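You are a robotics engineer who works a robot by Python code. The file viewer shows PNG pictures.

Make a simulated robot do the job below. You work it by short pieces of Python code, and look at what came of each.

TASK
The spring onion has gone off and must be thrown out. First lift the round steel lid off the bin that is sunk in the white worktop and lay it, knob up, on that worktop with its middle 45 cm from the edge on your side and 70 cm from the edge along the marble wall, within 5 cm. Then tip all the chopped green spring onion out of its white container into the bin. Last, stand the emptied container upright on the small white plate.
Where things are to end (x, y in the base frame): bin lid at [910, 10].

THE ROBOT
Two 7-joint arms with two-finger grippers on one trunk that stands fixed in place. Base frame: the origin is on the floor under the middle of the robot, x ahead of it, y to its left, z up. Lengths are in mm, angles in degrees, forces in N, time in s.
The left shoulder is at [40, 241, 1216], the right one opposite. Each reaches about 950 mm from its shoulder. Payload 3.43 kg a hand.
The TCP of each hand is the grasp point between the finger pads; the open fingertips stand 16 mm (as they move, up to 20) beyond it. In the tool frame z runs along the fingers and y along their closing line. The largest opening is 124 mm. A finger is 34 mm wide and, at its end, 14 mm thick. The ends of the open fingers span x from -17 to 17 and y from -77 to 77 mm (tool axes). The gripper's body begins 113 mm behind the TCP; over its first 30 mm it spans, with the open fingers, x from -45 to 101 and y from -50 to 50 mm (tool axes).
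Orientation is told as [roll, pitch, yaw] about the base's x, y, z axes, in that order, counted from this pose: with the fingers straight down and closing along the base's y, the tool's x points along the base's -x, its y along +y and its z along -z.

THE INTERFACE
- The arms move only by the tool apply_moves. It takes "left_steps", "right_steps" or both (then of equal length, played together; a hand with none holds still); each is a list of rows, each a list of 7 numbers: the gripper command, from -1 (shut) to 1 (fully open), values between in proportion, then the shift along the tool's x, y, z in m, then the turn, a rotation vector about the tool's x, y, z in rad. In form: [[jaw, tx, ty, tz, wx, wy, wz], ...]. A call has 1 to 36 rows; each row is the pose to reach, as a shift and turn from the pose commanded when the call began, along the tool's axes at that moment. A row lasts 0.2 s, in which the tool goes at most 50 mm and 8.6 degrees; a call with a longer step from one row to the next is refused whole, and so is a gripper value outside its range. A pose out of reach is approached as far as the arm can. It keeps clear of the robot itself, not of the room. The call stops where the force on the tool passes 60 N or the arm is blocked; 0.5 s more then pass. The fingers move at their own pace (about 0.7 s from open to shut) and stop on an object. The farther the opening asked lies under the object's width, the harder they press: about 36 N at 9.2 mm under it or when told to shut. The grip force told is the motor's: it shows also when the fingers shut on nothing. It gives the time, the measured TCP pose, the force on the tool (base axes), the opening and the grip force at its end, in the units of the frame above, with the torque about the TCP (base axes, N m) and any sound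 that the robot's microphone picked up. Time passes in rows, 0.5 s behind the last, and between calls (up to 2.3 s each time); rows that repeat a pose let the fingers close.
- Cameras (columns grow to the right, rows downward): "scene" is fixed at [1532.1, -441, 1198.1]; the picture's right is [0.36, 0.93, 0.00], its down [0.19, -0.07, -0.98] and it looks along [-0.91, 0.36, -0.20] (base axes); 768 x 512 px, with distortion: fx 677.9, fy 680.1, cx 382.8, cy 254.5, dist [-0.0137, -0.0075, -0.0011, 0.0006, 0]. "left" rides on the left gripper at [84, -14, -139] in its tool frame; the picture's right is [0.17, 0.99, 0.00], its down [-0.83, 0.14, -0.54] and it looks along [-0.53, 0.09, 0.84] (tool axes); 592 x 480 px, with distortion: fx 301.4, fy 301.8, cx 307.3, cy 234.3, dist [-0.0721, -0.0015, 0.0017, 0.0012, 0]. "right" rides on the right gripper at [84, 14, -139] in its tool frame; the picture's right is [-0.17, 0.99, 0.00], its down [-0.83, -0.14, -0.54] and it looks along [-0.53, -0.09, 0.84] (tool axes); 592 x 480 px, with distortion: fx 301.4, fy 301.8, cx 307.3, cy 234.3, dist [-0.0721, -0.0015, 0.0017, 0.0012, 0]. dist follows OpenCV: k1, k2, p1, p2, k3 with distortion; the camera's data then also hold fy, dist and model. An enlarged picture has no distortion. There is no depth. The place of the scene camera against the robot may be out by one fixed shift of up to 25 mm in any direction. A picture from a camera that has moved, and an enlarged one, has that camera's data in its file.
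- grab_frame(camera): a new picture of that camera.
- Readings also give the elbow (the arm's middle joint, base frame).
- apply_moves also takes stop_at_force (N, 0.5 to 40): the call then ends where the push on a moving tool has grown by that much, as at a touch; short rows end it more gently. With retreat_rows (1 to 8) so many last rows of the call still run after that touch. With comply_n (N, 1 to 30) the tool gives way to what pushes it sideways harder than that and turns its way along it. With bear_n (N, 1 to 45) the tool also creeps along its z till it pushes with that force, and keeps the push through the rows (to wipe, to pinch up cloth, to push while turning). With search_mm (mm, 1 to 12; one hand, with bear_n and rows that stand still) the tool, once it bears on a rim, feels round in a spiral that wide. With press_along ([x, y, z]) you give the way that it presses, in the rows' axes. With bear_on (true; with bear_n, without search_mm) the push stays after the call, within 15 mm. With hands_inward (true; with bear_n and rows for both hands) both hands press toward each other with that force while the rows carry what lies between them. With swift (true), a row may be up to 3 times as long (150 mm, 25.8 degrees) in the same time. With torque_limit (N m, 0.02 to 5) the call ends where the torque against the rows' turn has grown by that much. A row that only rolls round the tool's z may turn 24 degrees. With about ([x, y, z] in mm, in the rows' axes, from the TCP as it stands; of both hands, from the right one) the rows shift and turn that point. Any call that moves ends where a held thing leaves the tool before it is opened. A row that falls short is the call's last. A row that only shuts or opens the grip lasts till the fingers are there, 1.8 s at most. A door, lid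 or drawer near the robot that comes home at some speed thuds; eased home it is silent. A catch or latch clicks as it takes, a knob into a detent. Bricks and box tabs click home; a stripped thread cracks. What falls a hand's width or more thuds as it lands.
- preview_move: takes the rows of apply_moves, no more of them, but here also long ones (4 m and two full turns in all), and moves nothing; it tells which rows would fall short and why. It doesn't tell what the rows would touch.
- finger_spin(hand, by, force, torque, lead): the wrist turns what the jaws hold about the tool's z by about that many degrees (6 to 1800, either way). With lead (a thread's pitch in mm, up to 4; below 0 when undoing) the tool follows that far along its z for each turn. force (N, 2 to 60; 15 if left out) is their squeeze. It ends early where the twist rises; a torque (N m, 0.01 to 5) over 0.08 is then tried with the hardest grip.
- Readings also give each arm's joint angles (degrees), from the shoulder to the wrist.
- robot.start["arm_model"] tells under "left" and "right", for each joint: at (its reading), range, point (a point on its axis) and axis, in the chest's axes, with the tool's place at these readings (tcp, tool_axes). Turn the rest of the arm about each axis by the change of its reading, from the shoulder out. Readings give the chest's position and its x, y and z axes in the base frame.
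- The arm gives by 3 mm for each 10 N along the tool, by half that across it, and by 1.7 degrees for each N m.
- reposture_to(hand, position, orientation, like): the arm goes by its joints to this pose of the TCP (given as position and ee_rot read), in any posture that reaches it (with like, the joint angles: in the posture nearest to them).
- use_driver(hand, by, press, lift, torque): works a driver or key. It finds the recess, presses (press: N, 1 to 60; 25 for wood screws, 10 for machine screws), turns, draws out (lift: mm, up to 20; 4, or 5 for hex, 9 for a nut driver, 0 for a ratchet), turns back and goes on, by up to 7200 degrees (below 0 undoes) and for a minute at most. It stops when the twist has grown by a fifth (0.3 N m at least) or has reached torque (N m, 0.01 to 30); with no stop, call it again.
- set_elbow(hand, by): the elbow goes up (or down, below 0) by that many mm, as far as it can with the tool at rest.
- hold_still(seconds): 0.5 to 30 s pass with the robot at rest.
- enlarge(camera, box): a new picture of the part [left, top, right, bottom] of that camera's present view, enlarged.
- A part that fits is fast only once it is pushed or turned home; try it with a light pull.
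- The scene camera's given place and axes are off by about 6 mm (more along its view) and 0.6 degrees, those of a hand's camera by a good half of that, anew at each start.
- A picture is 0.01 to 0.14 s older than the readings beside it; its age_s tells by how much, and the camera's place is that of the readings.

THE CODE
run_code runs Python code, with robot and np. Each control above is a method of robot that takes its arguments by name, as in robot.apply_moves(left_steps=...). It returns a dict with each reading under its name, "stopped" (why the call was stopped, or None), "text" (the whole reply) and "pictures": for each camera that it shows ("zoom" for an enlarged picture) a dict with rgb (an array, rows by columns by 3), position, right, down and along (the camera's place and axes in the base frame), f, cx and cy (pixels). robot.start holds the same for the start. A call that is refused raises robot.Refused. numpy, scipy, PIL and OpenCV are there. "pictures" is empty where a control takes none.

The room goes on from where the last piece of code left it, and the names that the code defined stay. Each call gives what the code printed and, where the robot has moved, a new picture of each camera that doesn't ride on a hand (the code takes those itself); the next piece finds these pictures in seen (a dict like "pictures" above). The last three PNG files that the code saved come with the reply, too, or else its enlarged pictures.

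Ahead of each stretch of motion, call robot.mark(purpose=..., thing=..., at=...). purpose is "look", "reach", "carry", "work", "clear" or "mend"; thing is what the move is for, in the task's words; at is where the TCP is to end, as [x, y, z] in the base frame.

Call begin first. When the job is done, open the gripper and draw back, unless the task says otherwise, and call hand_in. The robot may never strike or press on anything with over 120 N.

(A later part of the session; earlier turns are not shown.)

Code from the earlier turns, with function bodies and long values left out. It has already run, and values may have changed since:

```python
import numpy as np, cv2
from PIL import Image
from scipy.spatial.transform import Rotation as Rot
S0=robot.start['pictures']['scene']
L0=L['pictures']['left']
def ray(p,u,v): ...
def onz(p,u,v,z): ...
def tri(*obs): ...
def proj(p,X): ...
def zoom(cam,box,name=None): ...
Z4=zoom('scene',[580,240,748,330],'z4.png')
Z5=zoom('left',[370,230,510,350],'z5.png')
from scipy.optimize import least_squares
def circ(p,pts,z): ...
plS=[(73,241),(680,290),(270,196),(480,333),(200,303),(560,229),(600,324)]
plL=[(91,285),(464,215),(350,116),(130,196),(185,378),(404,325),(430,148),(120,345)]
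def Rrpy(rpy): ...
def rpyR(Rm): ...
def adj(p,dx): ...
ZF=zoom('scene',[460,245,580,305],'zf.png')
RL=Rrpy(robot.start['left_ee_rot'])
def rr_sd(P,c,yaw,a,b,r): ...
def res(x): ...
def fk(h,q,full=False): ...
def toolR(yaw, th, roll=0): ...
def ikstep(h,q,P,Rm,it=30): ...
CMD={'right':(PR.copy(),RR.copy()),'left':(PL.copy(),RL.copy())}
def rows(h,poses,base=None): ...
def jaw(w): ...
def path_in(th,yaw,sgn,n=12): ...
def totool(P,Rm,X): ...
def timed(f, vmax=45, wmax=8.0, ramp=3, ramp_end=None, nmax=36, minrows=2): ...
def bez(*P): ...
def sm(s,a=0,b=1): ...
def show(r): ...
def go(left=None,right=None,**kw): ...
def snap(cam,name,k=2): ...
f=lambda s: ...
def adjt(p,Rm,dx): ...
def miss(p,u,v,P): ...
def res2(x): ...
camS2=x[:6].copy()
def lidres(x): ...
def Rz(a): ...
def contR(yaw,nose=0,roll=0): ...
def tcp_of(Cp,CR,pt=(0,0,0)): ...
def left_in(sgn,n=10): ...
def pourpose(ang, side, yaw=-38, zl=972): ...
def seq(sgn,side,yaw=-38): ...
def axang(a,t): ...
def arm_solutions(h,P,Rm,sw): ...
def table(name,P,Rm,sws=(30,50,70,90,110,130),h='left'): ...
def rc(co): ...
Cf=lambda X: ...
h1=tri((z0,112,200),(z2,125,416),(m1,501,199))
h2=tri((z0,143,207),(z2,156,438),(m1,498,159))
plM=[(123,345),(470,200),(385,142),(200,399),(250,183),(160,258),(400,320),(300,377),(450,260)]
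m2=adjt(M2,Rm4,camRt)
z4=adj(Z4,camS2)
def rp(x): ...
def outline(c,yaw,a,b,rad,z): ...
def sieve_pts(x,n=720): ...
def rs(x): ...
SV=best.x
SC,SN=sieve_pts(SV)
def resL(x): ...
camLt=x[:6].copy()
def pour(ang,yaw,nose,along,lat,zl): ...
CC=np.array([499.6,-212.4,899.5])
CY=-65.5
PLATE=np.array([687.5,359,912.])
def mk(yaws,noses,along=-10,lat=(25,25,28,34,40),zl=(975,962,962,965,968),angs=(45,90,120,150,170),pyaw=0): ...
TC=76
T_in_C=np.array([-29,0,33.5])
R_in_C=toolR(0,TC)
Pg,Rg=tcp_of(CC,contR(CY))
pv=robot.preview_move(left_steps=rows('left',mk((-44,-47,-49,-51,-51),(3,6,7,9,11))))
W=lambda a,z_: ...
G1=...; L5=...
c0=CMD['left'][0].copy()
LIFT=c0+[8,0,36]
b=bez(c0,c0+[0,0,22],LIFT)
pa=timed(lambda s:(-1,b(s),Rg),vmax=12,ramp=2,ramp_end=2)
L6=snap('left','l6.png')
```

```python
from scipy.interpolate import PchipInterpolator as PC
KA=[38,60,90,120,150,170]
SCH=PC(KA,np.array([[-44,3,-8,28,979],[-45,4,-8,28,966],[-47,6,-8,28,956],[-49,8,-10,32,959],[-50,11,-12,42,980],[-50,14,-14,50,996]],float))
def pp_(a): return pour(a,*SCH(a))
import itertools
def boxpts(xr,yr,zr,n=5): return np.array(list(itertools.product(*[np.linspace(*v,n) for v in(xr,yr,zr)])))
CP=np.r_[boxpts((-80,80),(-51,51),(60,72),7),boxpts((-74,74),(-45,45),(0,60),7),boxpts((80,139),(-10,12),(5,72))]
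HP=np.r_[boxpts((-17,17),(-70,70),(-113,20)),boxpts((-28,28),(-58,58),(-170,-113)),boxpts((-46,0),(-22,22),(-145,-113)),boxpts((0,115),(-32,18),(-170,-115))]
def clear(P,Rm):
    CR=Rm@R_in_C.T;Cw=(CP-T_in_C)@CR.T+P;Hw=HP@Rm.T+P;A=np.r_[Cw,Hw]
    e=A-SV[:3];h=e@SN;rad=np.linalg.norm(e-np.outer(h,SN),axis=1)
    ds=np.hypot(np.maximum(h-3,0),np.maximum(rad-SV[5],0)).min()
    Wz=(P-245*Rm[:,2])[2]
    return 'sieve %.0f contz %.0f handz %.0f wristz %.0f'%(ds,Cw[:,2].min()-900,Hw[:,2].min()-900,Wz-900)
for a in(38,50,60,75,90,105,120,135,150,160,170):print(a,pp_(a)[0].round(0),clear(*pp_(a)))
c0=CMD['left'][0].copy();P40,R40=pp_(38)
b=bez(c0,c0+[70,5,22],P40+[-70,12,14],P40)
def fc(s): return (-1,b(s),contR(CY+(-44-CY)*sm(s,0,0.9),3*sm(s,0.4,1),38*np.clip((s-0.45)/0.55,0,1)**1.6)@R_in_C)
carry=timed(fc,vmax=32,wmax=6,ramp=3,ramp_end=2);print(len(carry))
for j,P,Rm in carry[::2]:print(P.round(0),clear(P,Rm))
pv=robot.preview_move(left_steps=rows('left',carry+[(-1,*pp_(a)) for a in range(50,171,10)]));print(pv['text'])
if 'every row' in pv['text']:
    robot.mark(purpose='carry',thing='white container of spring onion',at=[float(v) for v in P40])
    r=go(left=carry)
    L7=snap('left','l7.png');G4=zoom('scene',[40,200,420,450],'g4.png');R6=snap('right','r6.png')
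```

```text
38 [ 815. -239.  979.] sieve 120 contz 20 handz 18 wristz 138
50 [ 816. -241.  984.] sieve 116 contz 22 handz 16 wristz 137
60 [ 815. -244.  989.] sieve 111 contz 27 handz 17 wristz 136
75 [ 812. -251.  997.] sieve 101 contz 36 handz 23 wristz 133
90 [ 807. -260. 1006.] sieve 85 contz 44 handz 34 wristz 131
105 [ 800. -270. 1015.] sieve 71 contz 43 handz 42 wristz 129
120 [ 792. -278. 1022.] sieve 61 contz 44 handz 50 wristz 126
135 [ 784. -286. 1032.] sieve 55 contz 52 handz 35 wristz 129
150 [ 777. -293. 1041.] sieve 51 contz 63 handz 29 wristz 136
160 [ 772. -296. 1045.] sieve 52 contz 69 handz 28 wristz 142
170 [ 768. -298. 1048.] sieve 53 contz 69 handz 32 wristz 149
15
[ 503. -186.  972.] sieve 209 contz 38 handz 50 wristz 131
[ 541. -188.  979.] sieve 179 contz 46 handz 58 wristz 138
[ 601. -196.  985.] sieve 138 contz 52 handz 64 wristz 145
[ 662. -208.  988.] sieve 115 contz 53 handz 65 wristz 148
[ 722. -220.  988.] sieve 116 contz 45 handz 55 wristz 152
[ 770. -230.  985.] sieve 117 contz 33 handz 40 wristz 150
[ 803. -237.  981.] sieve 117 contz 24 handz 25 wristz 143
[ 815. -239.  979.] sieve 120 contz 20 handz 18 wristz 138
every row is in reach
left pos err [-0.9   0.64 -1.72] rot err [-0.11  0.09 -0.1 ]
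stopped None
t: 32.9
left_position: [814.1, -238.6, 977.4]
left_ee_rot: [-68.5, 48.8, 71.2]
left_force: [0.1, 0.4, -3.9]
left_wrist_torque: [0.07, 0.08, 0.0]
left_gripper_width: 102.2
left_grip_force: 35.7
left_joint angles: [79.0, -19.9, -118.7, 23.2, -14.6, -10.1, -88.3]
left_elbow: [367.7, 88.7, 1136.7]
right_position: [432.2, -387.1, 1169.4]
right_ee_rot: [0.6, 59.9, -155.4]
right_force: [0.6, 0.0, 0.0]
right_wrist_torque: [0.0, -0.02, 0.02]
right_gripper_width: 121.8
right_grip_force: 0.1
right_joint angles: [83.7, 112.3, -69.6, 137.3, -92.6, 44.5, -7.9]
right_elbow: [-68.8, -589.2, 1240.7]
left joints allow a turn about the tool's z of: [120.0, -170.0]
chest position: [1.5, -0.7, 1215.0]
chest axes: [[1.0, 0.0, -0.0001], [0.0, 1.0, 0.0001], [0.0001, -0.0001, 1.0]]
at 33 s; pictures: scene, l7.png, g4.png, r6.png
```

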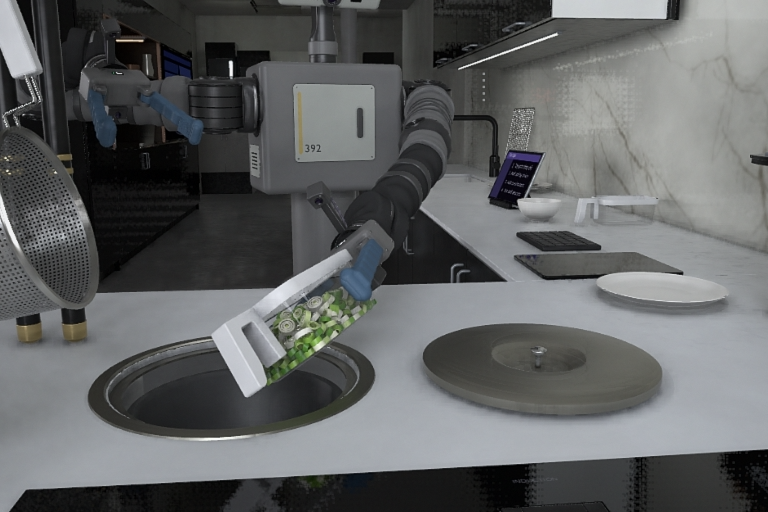

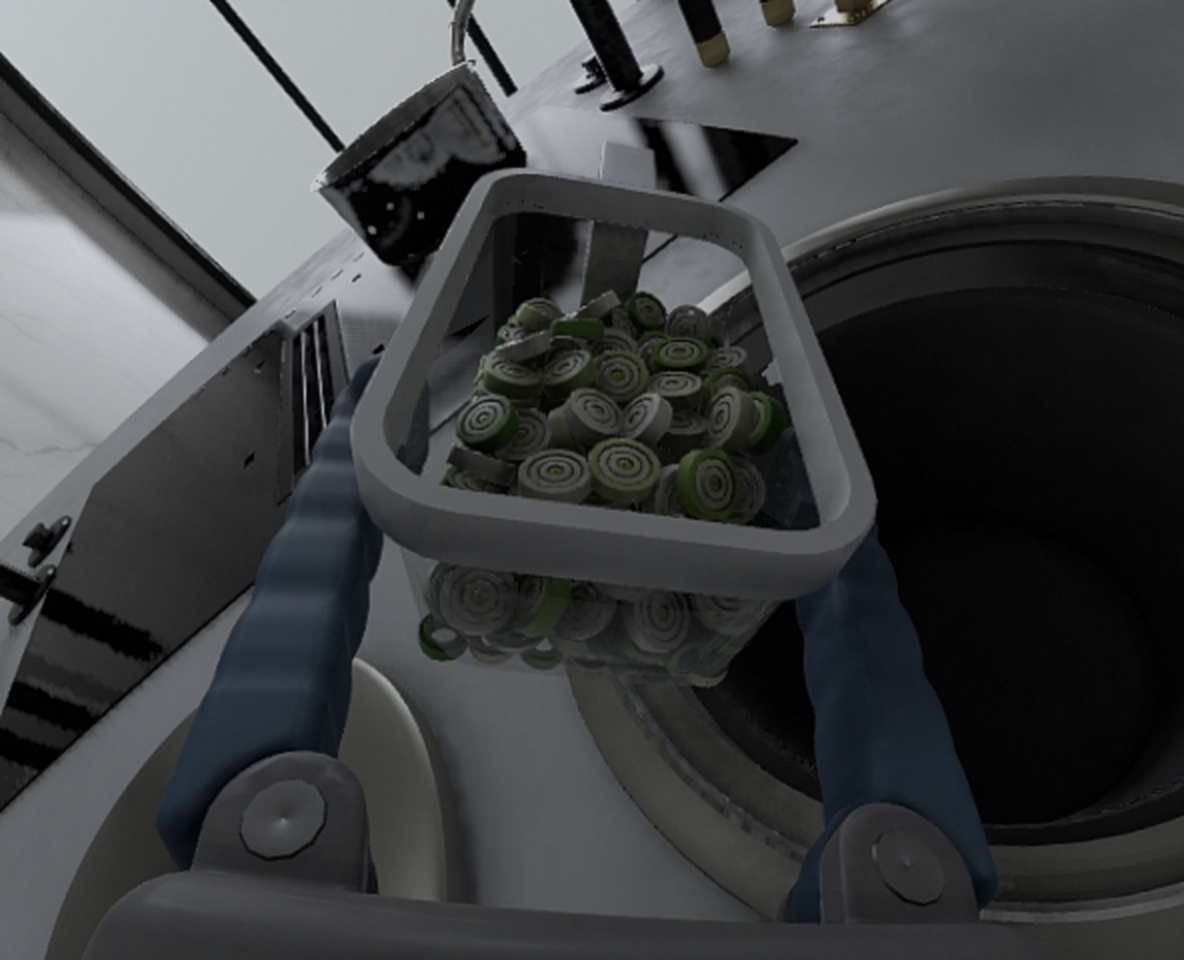

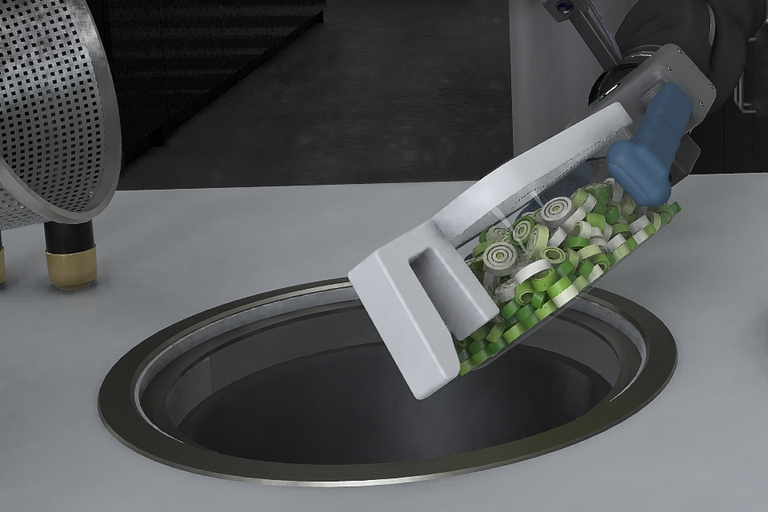

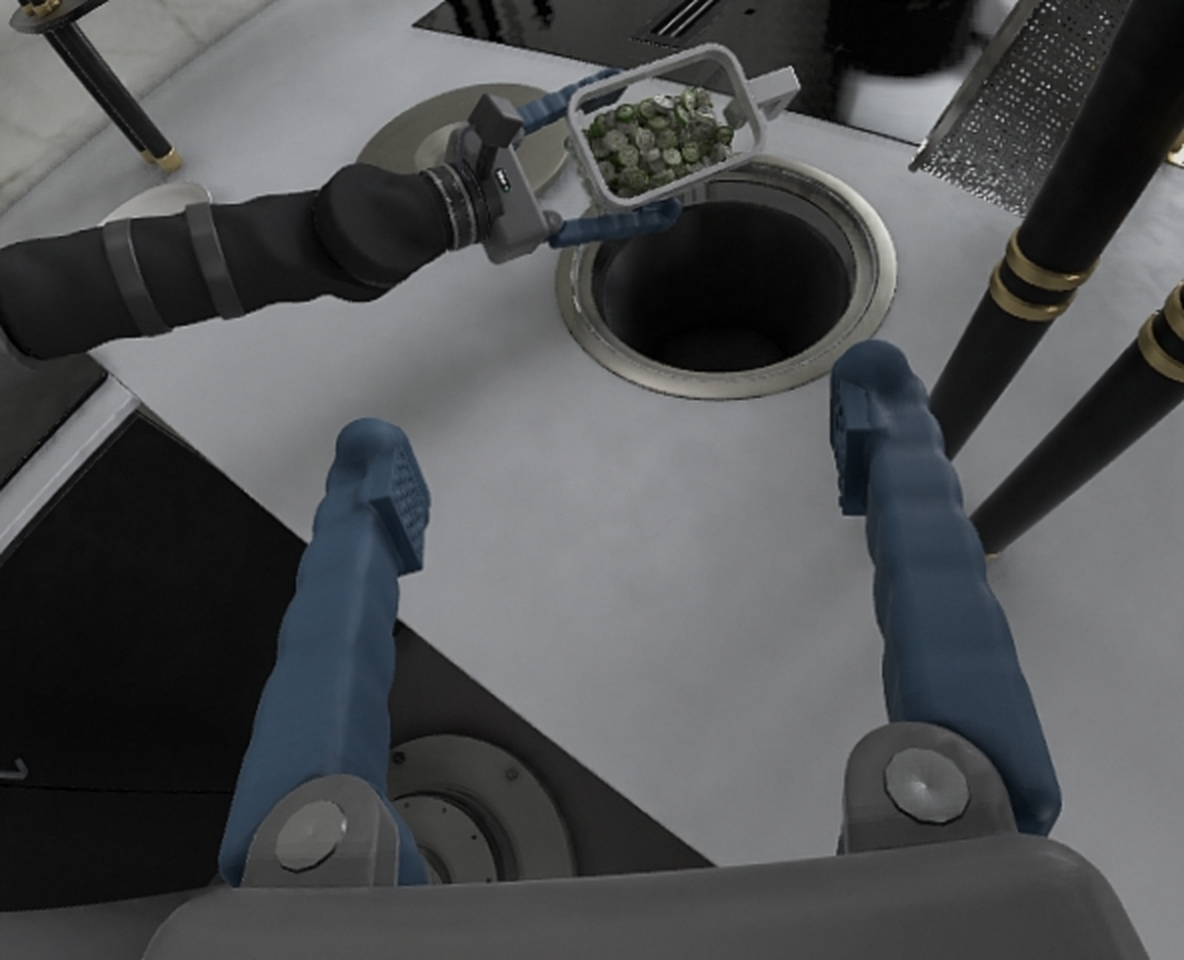

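```python
SCH=PC(KA,np.array([[-44,3,-8,28,979],[-45,4,-11,26,967],[-47,6,-12,25,957],[-49,8,-13,30,959],[-50,11,-14,41,980],[-50,14,-15,50,996]],float))
pa=timed(lambda s:(-1,*pp_(38+112*s)),vmax=20,wmax=4.6,ramp=1,ramp_end=2);print(len(pa))
pv=robot.preview_move(left_steps=rows('left',pa));print(pv['text'])
if 'every row' in pv['text']:
    robot.mark(purpose='work',thing='chopped spring onion',at=[float(v) for v in pa[-1][1]])
    r=go(left=pa)
    L8=snap('left','l8.png');G5=zoom('scene',[40,200,420,450],'g5.png');R7=zoom('right',[220,0,480,215],'r7.png')
```

```text
27
every row is in reach
left pos err [-0.15  0.91  0.47] rot err [0.24 0.24 0.37]
stopped None
t: 38.8
left_position: [774.5, -291.1, 1041.8]
left_ee_rot: [-91.7, -60.6, 48.8]
left_force: [0.1, -0.1, -1.9]
left_wrist_torque: [0.06, 0.02, -0.01]
left_gripper_width: 102.2
left_grip_force: 35.4
left_joint angles: [83.1, -19.9, -126.4, 32.7, -41.2, -28.9, -157.2]
left_elbow: [374.3, 94.1, 1156.0]
right_position: [432.1, -387.1, 1169.5]
right_ee_rot: [0.6, 59.9, -155.4]
right_force: [-0.3, 0.0, 0.4]
right_wrist_torque: [-0.02, 0.04, -0.01]
right_gripper_width: 121.8
right_grip_force: 0.1
right_joint angles: [83.7, 112.3, -69.6, 137.3, -92.6, 44.5, -7.9]
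right_elbow: [-68.8, -589.2, 1240.7]
left joints allow a turn about the tool's z of: [20.0, -360.0]
chest position: [1.3, -0.6, 1215.0]
chest axes: [[1.0, 0.0, 0.0], [0.0, 1.0, 0.0], [0.0, 0.0, 1.0]]
at 39 s; pictures: scene, l8.png, g5.png, r7.png
```

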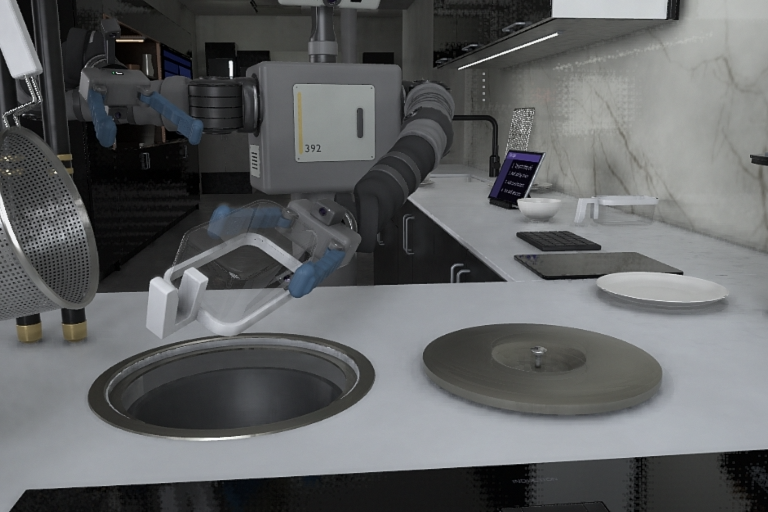

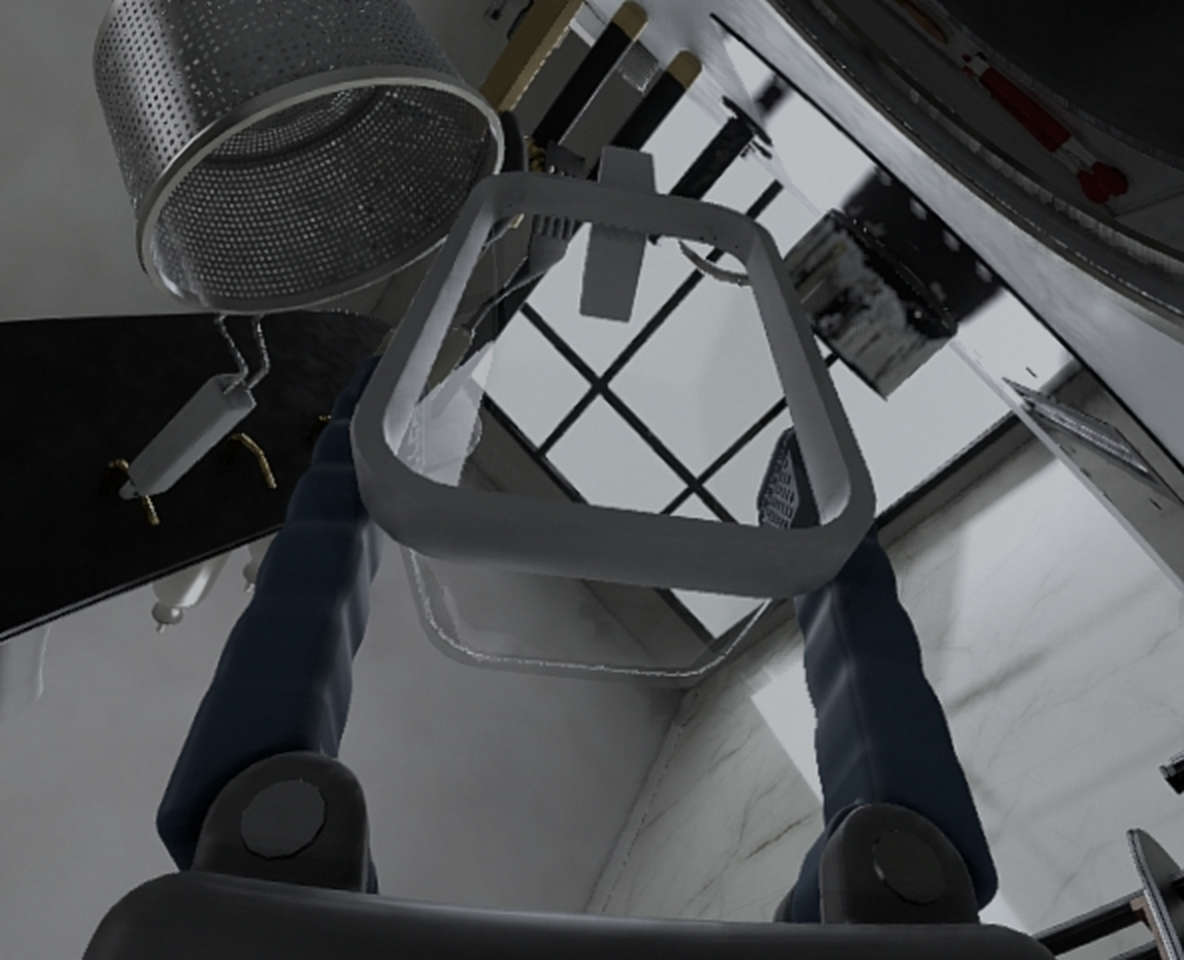

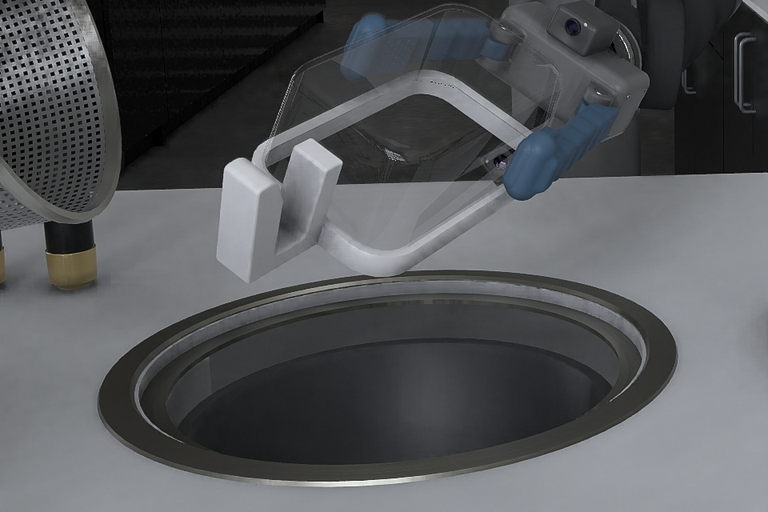

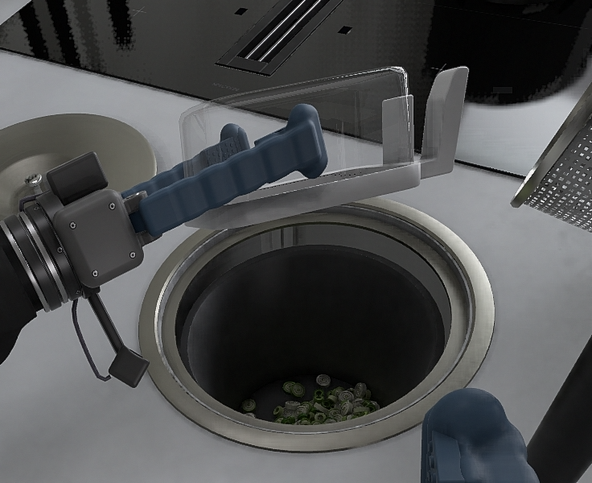

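```python
P8=np.array(r['left_position']);R8=Rrpy(r['left_ee_rot'])
l8=adjt(L8,R8,camLt)
P5,R5m=np.array([487.4,-185.4,934.5]),Rrpy([0.1,76.0,114.5]);l5=adjt(L5,R5m,camLt)
# handle tip in the left camera before and after
def hray(p,P,Rm,u,v):
    o,d=ray(p,u/2,v/2);return totool(P,Rm,o),Rm.T@d
Hc=R5m.T@((h1[0]+h2[0])/2-P5);piv=np.array([0,0,-21.])
def droop(p,P,Rm,u,v):
    o,d=hray(p,P,Rm,u,v)
    f=lambda a:(lambda e:e-d*(e@d))(piv+axang(np.array([0,1.,0]),np.radians(a[0]))@(Hc-piv)-o)
    s=least_squares(f,[0.]);return s.x[0],s.fun
d5=droop(l5,P5,R5m,629.5,136.5);d8=droop(l8,P8,R8,627.5,149);print(d5,d8)
s0=adj(S0,camS2)
print('bowl',onz(s0,540,220,900),'spare',onz(s0,625,222,900),'tablet',onz(s0,505,207,900),'keyboard',onz(s0,545,251,900),onz(s0,600,249,900))
print('board',tri((adj(ZF,camS2),345,133),(adjt(L0,RL,camLt),466,115.5)),tri((adj(Z4,camS2),470,197),(adjt(L0,RL,camLt),522,252)),tri((adj(Z4,camS2),255,106),(adjt(L0,RL,camLt),585,168)))
Wc=P5-245*R5m[:,2];g1=adj(G1,camS2);print('wrist',Wc,proj(g1,Wc))
for u,v in[(665,203),(700,190),(660,32)]:
    o,d=ray(g1,u,v);t=((Wc-o)@d);print(o+t*d-Wc)
def rp(x): return [np.linalg.norm(onz(q,u,v,x[3])[:2]-x[:2])-x[2] for q,pp in((z4,plS),(m2,plM),(adjt(Z5,RL,camLt),plL)) for u,v in pp]
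s5=least_squares(rp,[688,362,99,922]);print('plate',s5.x,np.round(s5.fun,1))
E1=zoom('scene',[135,195,370,350],'e1.png');E2=zoom('right',[270,70,460,210],'e2.png')
```

```text
(np.float64(0.12604922946808414), array([-0.01,  0.55, -0.02])) (np.float64(-1.0212363710039989), array([-0.02,  1.14, -0.04]))
bowl [-109.69  675.74  900.  ] spare [  9.16 876.56 900.  ] tablet [-395.36  733.44  900.  ] keyboard [284.63 422.89 900.  ] [309.72 550.56 900.  ]
board (array([322.7, 318.9, 903.8]), [1.1, 1.1]) (array([577.7, 521.8, 904.2]), [3.4, 3.4]) (array([394.5, 571.9, 903.9]), [4.6, 4.6])
wrist [389.21  31.1  993.77] [[666.87 114.29]]
[  8.83  -4.56 -49.55]
[ 15.12  14.38 -42.18]
[-6.68 -1.69 46.49]
plate [684.52 360.26  99.68 920.01] [-6.9  7.1  2.3 -1.1 -4.9  8.9  0.6 -4.8  3.4 -1.8  0.9 -4.3 -7.   7.8  3.6  5.  -2.1 -0.2  0.2 -2.5 -1.8 -0.1  0.1 -2.4]
at 39 s; pictures: e1.png, e2.png
```

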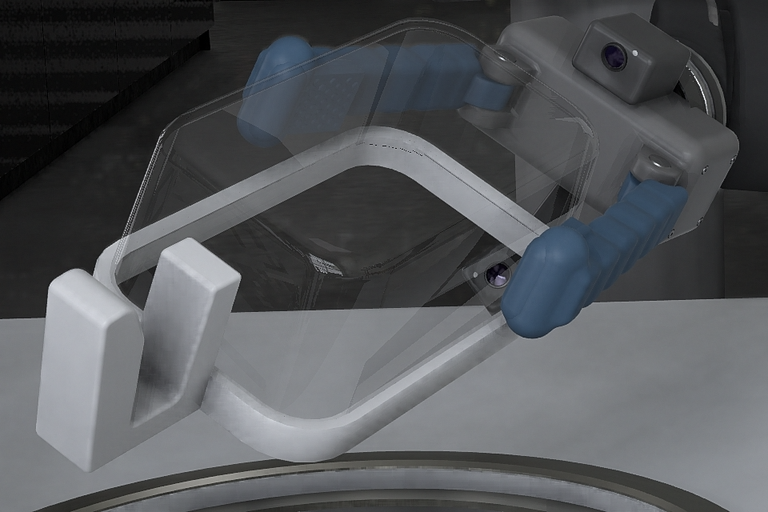

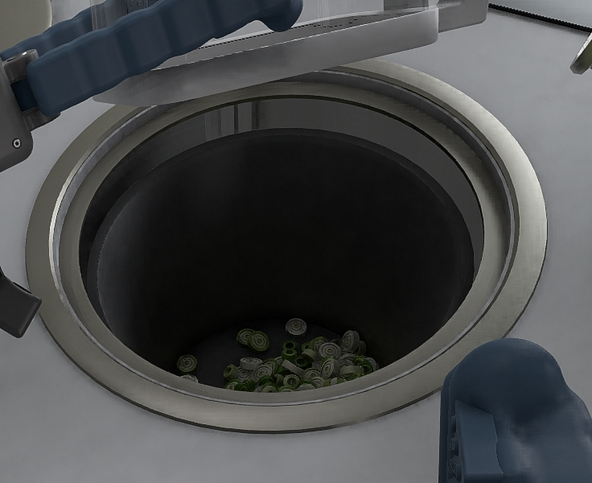

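```python
T_old,R_old=T_in_C.copy(),R_in_C.copy()
T_new=contR(CY).T@(P5-CC)+[0,0,0.4];R_new=toolR(0,77.1);print(T_new)
PLC=np.array([686.,360.]);PY=-3
c0,Rc0=CMD['left'];c0=c0.copy()
ABV=np.r_[PLC,934]+contR(PY)@T_new
b=bez(c0,c0+[5,70,12],[690,300,1060],ABV)
def fr(s):
    return (-1,b(s),contR(-50+(PY+50)*sm(s,0.05,0.95),11*(1-sm(s,0,0.6)),150*(1-np.clip(s/0.78,0,1))**1.25)@toolR(0,76+1.1*s))
back=timed(fr,vmax=42,wmax=8.2,ramp=2,ramp_end=4);print(len(back))
for j,P,Rm in back[::3]:print(P.round(0),clear(P,Rm))
pv=robot.preview_move(left_steps=rows('left',back+[(-1,ABV-[0,0,28],back[-1][2])]));print(pv['text'])
if 'every row' in pv['text']:
    robot.mark(purpose='carry',thing='emptied white container',at=[float(v) for v in ABV-[0,0,22]])
    r=go(left=back)
    L9=snap('left','l9.png');G6=zoom('scene',[560,190,768,330],'g6.png');R8p=snap('right','r8.png')
```

```text
[-29.63   0.1   35.4 ]
26
[ 775. -290. 1042.] sieve 54 contz 62 handz 32 wristz 138
[ 773. -258. 1045.] sieve 72 contz 62 handz 65 wristz 153
[ 767. -201. 1047.] sieve 128 contz 74 handz 74 wristz 168
[ 757. -126. 1048.] sieve 210 contz 89 handz 75 wristz 180
[ 743.  -37. 1047.] sieve 315 contz 87 handz 76 wristz 188
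[ 725.   64. 1042.] sieve 425 contz 89 handz 84 wristz 190
[ 704.  176. 1032.] sieve 556 contz 87 handz 94 wristz 186
[ 678.  294. 1008.] sieve 687 contz 74 handz 87 wristz 163
[659. 357. 975.] sieve 754 contz 41 handz 54 wristz 130
every row is in reach
left pos err [ 0.18 -0.75  1.5 ] rot err [0.15 0.29 0.08]
stopped None
t: 44.5
left_position: [656.6, 360.9, 970.9]
left_ee_rot: [-0.6, 76.8, 176.5]
left_force: [0.2, -0.6, -1.2]
left_wrist_torque: [0.02, 0.04, 0.03]
left_gripper_width: 102.2
left_grip_force: 35.2
left_joint angles: [43.3, 68.3, -65.5, 112.1, -4.4, -44.8, -75.9]
left_elbow: [161.2, 569.9, 1107.5]
right_position: [432.1, -387.0, 1169.5]
right_ee_rot: [0.6, 59.9, -155.4]
right_force: [0.1, -0.9, 0.3]
right_wrist_torque: [-0.01, 0.0, 0.0]
right_gripper_width: 121.8
right_grip_force: 0.1
right_joint angles: [83.7, 112.3, -69.6, 137.3, -92.6, 44.5, -7.9]
right_elbow: [-68.8, -589.2, 1240.7]
left joints allow a turn about the tool's z of: [140.0, -340.0]
chest position: [1.3, -0.6, 1215.0]
chest axes: [[1.0, 0.0, 0.0], [0.0, 1.0, 0.0], [0.0, 0.0, 1.0]]
at 45 s; pictures: scene, l9.png, g6.png, r8.png
```

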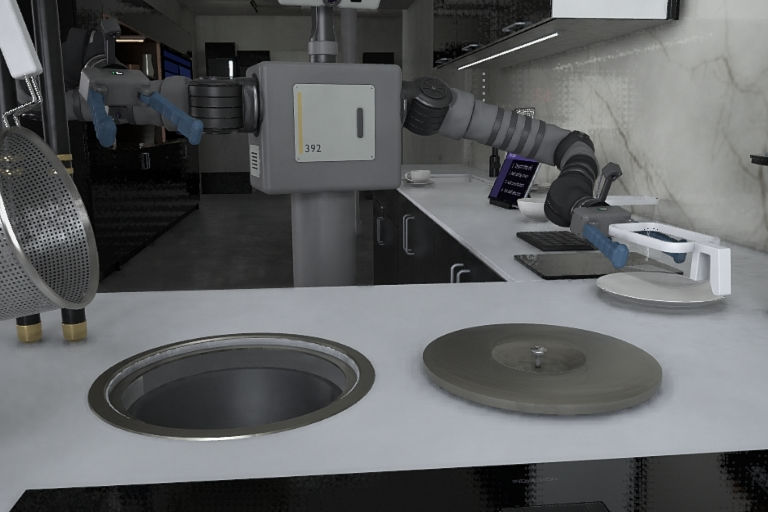

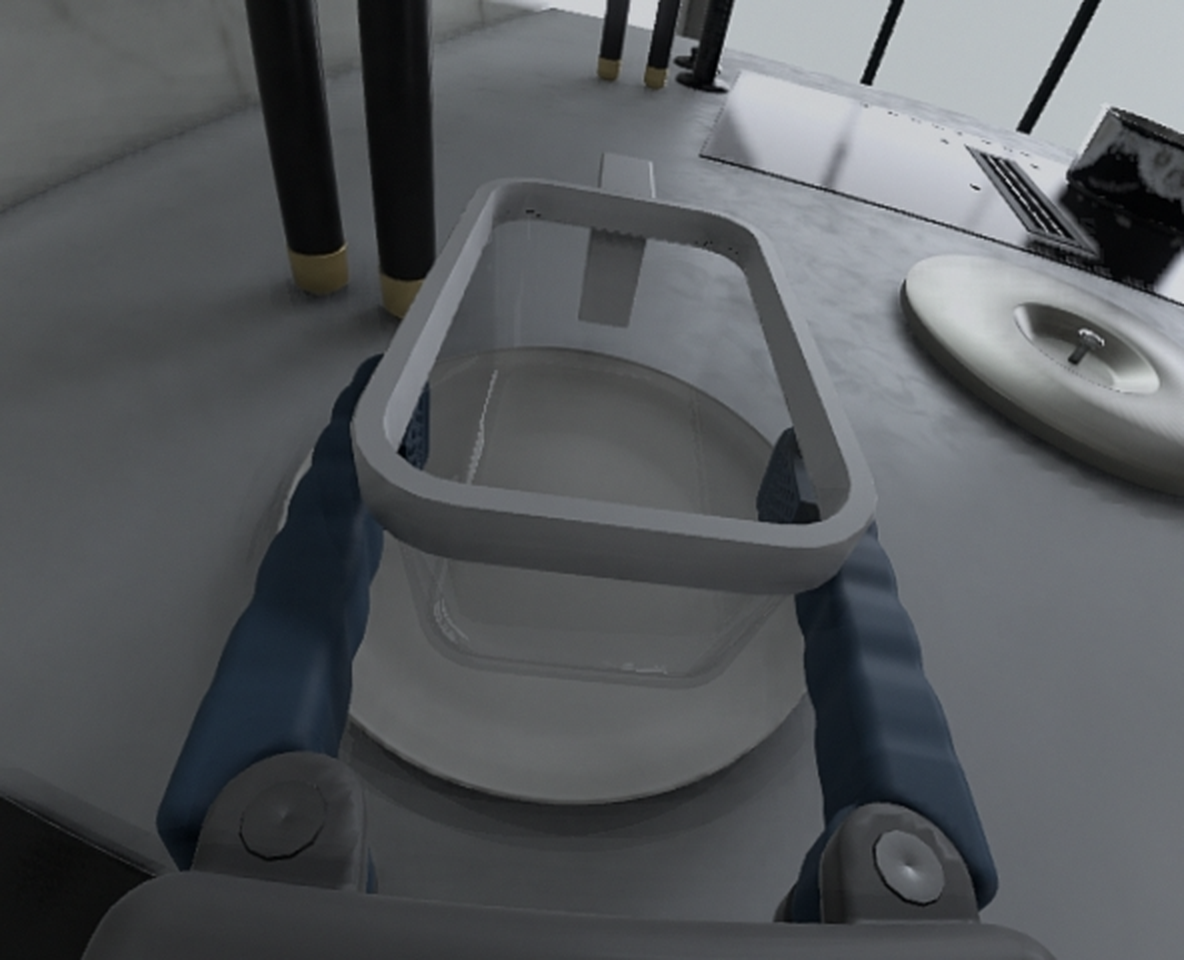

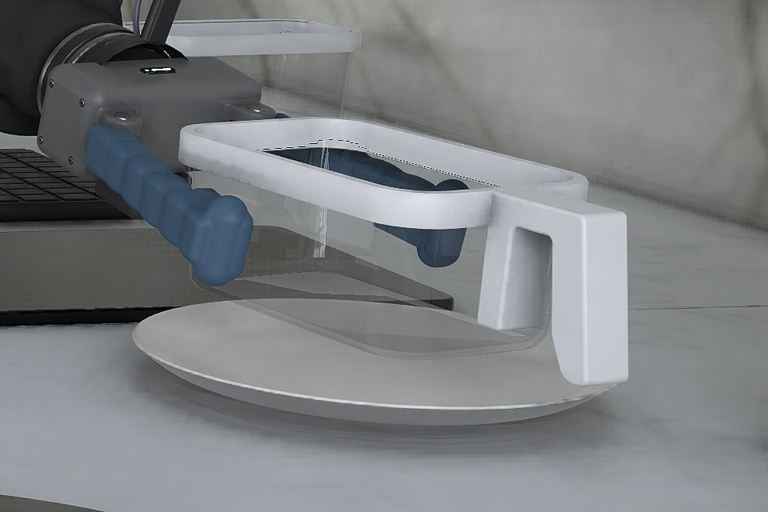

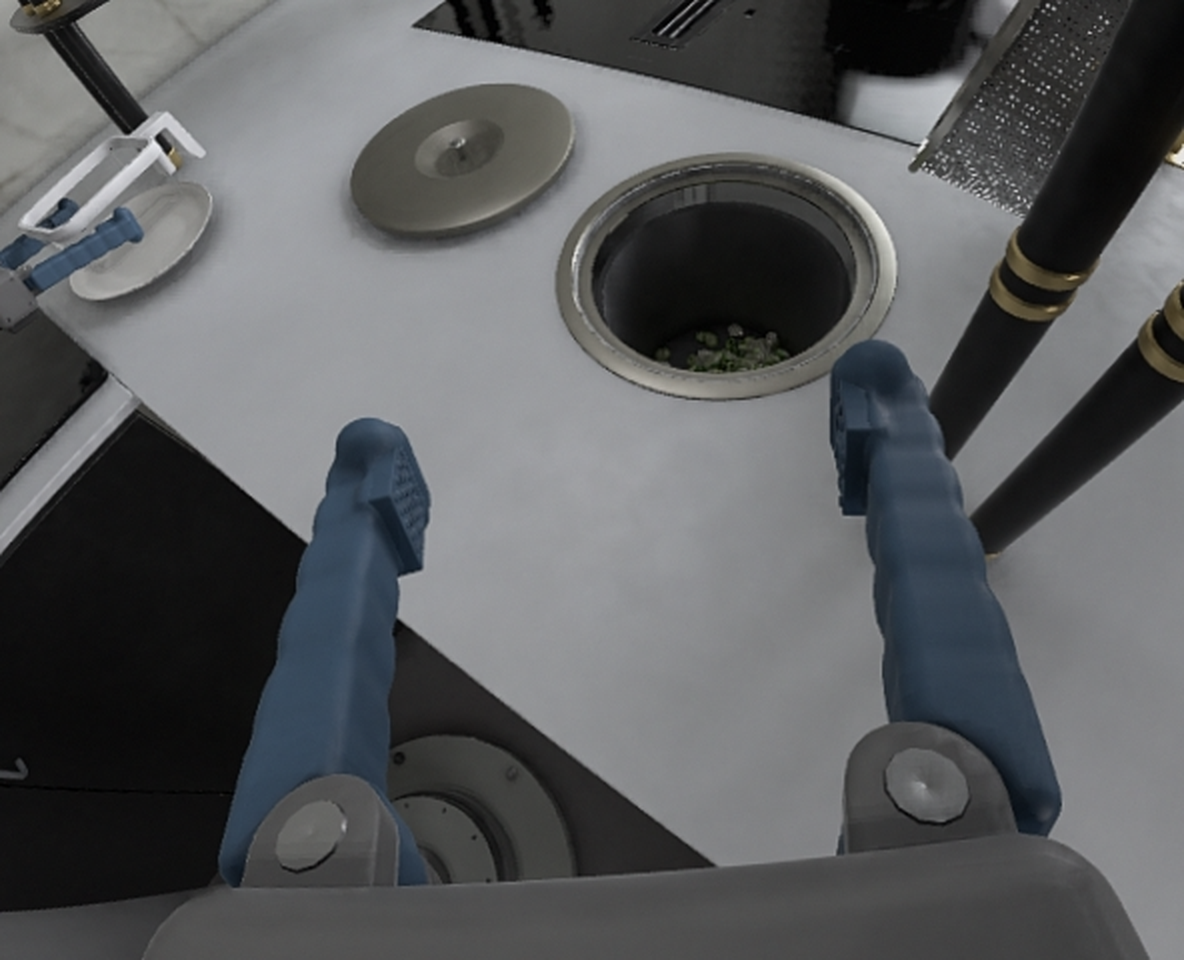

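```python
P9=np.array(r['left_position']);R9=Rrpy(r['left_ee_rot']);l9=adjt(L9,R9,camLt)
print('droop',droop(l9,P9,R9,627,157))
pl9=[(u/2,v/2) for u,v in[(350,716),(450,781),(580,803),(700,780),(803,695),(450,355),(540,346),(650,368),(740,415),(290,490)]]
for zz in(917,920,923):print(zz,circ(l9,pl9,zz))
pl6=[(133,335),(200,378),(300,397),(450,408),(560,402),(180,307),(280,298)]
g6=adj(G6,camS2)
def rp(x): return [(np.linalg.norm(onz(q,u,v,x[3])[:2]-x[:2])-x[2])/w for q,pp,w in((z4,plS,6),(m2,plM,4),(adjt(Z5,RL,camLt),plL,2),(l9,pl9,0.8)) for u,v in pp]
s5=least_squares(rp,[688,362,99,921]);print('plate',s5.x,np.round(s5.fun,1))
rim9=[(352,430),(385,350),(440,250),(480,185),(520,177),(600,187),(700,203),(750,218),(772,245),(820,360),(872,485),(850,535),(800,549),(700,537),(560,518),(440,501),(375,478)]
def rc9(x):
    CR=contR(x[3],x[4],0);n=CR[:,2];c=x[:3]+72*n;P=[]
    for u,v in rim9:
        o,d=ray(l9,u/2,v/2);P.append(CR.T@(o+d*((c-o)@n)/(d@n)-c))
    return rr_sd(np.array(P),np.zeros(2),0,79.9,50.7,22.4)
s7=least_squares(rc9,[686,360,935,-3,0]);print('container',s7.x,np.round(s7.fun,1))
```

```text
droop (np.float64(-2.939426993526367), array([-0.  ,  0.08, -0.  ]))
917 (array([688.7, 364.1]), np.float64(99.6), array([-0.7,  0.1,  0.1,  0.8,  0.3,  1.8,  0.6, -1.4, -0.5, -1.2]))
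920 (array([686.1, 364.4]), np.float64(97.8), array([-0.7,  0.1,  0.1,  0.8,  0.3,  1.7,  0.6, -1.4, -0.4, -1.1]))
923 (array([683.6, 364.7]), np.float64(96.1), array([-0.7,  0.1,  0.1,  0.7,  0.3,  1.7,  0.6, -1.4, -0.4, -1.1]))
plate [687.42 363.81  98.96 918.23] [-0.2  0.7  2.  -1.4 -1.3  2.2 -1.  -0.6  0.9 -0.5  0.9 -1.  -1.4  2.3  1.5  1.5  0.6 -0.5  1.1  0.7 -0.6 -0.9  0.4 -0.2 -0.9 -0.  -0.3  0.4 -0.4  2.6  1.1
 -1.8 -0.9 -1. ]
container [685.75 359.75 933.19  -2.64   1.48] [ 0.   0.3  0.4 -0.1 -1.7 -1.1  1.   2.1 -0.8 -0.6  0.1 -0.1  0.2  0.1 -0.2 -0.5  0.6]
at 45 s; pictures: none, as the robot has not moved
```

```python
c0,Rc0=CMD['left'];c0=c0.copy();Cc=s7.x[:3].copy()
def lower(d,s):
    Rm=Rot.from_rotvec(Rz(PY)@np.array([0,-np.radians(1.8*s),0])).as_matrix()
    return (-1,Cc+Rm@(c0-Cc)+np.array([1.7*s,4.2*s,-d]),Rm@Rc0)
pa=[lower(d,s) for d,s in[(4,0.35),(9,0.75),(13.5,1),(17,1),(19.5,1),(22,1),(24,1),(26,1),(28,1),(30,1),(32,1)]]
robot.mark(purpose='carry',thing='emptied white container',at=[float(v) for v in pa[6][1]])
r=go(left=pa,stop_at_force=2.5)
L10=snap('left','l10.png');G7=zoom('scene',[560,190,768,330],'g7.png')
```

```text
left pos err [ 0.6   0.8  13.24] rot err [-0.1   0.    0.01]
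stopped stopped in row 7 (left hand): the force on the tool changed by as much as was asked; the commanded pose now lies on the row's line, as far along as the tool got
t: 46.5
left_position: [657.6, 366.7, 949.7]
left_ee_rot: [0.5, 78.9, 177.5]
left_force: [1.0, -0.7, 0.3]
left_wrist_torque: [0.04, 0.07, 0.02]
left_gripper_width: 102.2
left_grip_force: 35.5
left_joint angles: [38.9, 66.8, -63.8, 109.0, -14.1, -42.9, -69.9]
left_elbow: [161.6, 564.8, 1091.7]
right_position: [432.1, -387.2, 1169.5]
right_ee_rot: [0.6, 59.9, -155.4]
right_force: [-1.4, -0.3, -0.4]
right_wrist_torque: [0.0, 0.02, 0.02]
right_gripper_width: 121.8
right_grip_force: 0.1
right_joint angles: [83.7, 112.3, -69.6, 137.3, -92.6, 44.5, -7.9]
right_elbow: [-68.8, -589.2, 1240.7]
left joints allow a turn about the tool's z of: [140.0, -340.0]
chest position: [1.4, -0.7, 1215.0]
chest axes: [[1.0, 0.0, 0.0], [0.0, 1.0, 0.0001], [0.0, -0.0001, 1.0]]
stopped in row 7 (left hand): the force on the tool changed by as much as was asked; the commanded pose now lies on the row's line, as far along as the tool got
at 46 s; pictures: scene, l10.png, g7.png
```

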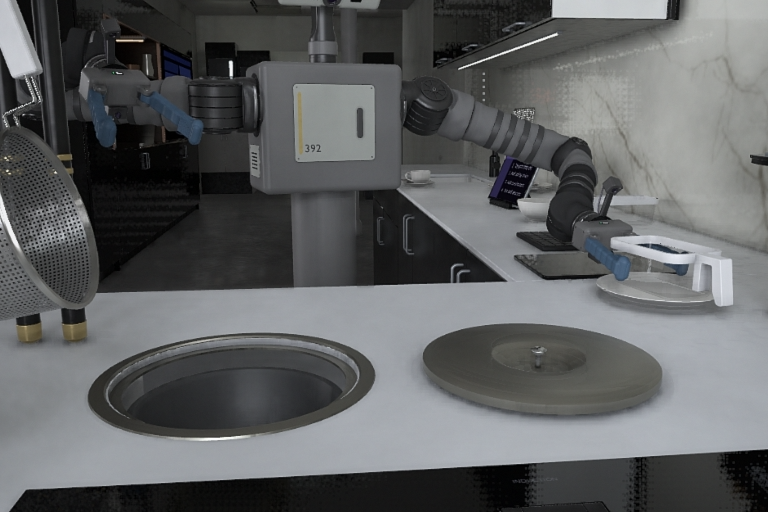

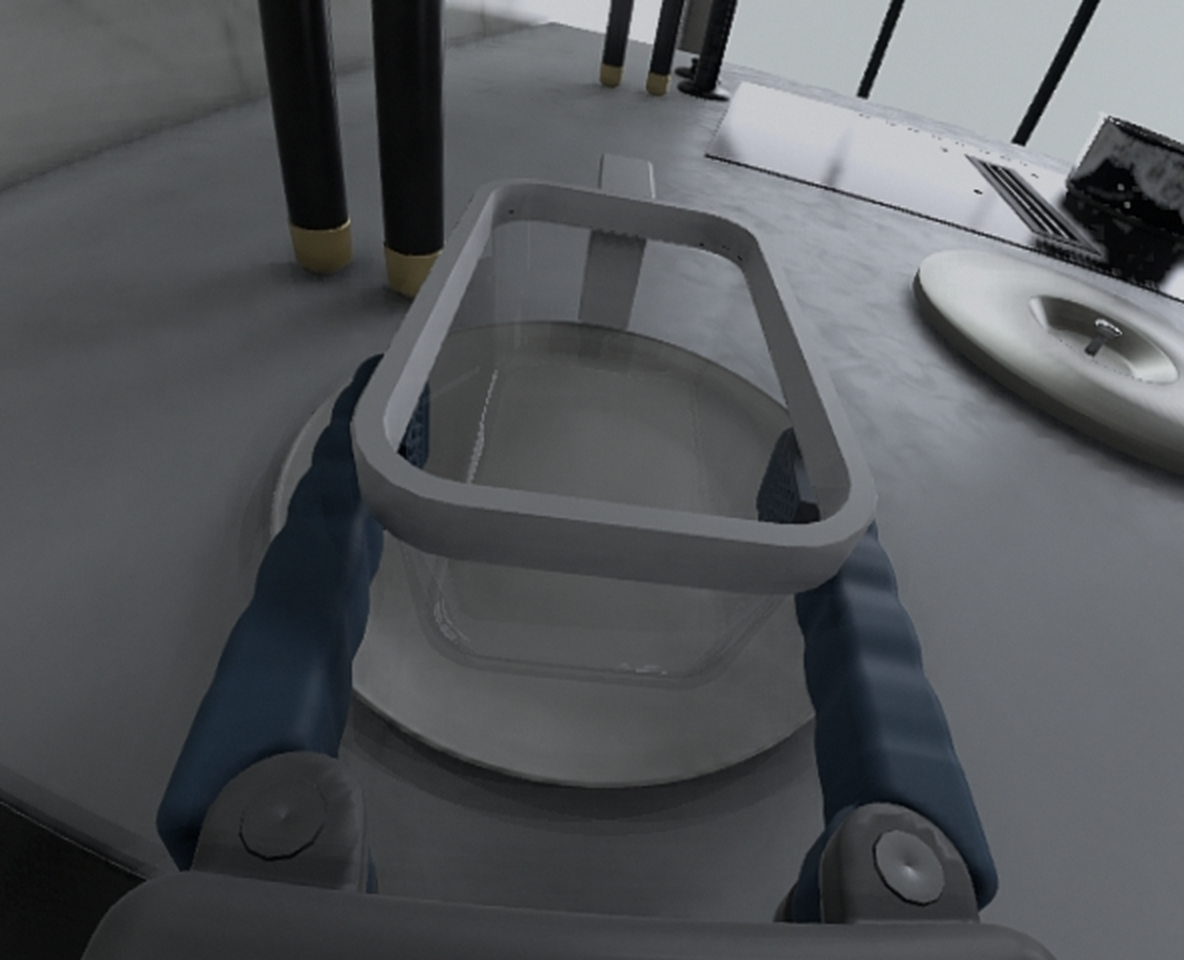

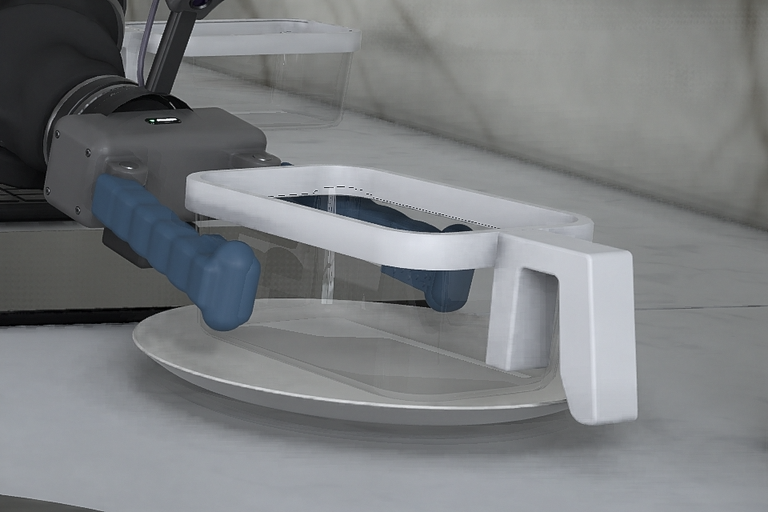

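```python
c0,Rc0=CMD['left'];c0=c0.copy();a_=Rz(PY)@np.array([1.,0,0]);END=c0-a_*115+[0,0,95]
b=bez(c0,c0-a_*95+[0,0,6],END)
def fo(s): return (1,b(s),Rot.from_rotvec(Rz(PY)@np.array([0,np.radians(8*sm(s,0.35,1)),0])).as_matrix()@Rc0)
pa=[(1,c0,Rc0)]+timed(fo,vmax=28,ramp=3,ramp_end=2);print([p[1].round(0).tolist() for p in pa])
pv=robot.preview_move(left_steps=rows('left',pa));print(pv['text'])
if 'every row' in pv['text']:
    robot.mark(purpose='clear',thing='emptied white container',at=[float(v) for v in END])
    r=go(left=pa)
    L11=snap('left','l11.png');G8=zoom('scene',[560,190,768,330],'g8.png');R9p=snap('right','r9.png')
```

```text
[[658.0, 367.0, 950.0], [651.0, 367.0, 950.0], [639.0, 368.0, 952.0], [621.0, 369.0, 956.0], [598.0, 370.0, 965.0], [578.0, 371.0, 980.0], [561.0, 372.0, 999.0], [550.0, 372.0, 1021.0], [545.0, 373.0, 1037.0], [543.0, 373.0, 1045.0]]
every row is in reach
left pos err [ 0.64 -1.02  0.7 ] rot err [ 0.12 -0.11  0.07]
stopped None
t: 49.5
left_position: [543.4, 371.7, 1045.4]
left_ee_rot: [-0.1, 71.0, 177.0]
left_force: [-0.5, 0.1, 0.6]
left_wrist_torque: [0.0, -0.02, -0.01]
left_gripper_width: 123.2
left_grip_force: 0.0
left_joint angles: [40.1, 88.9, -58.2, 136.2, 15.3, -51.9, -78.9]
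left_elbow: [75.5, 607.7, 1197.5]
right_position: [432.0, -387.0, 1169.5]
right_ee_rot: [0.6, 59.9, -155.4]
right_force: [-0.9, -1.1, 0.6]
right_wrist_torque: [-0.01, 0.02, -0.01]
right_gripper_width: 121.8
right_grip_force: 0.2
right_joint angles: [83.7, 112.3, -69.5, 137.3, -92.6, 44.5, -7.9]
right_elbow: [-68.8, -589.2, 1240.7]
left joints allow a turn about the tool's z of: [90.0, -250.0]
chest position: [1.3, -0.6, 1215.0]
chest axes: [[1.0, 0.0, 0.0], [0.0, 1.0, 0.0], [0.0, 0.0, 1.0]]
at 49 s; pictures: scene, l11.png, g8.png, r9.png
```

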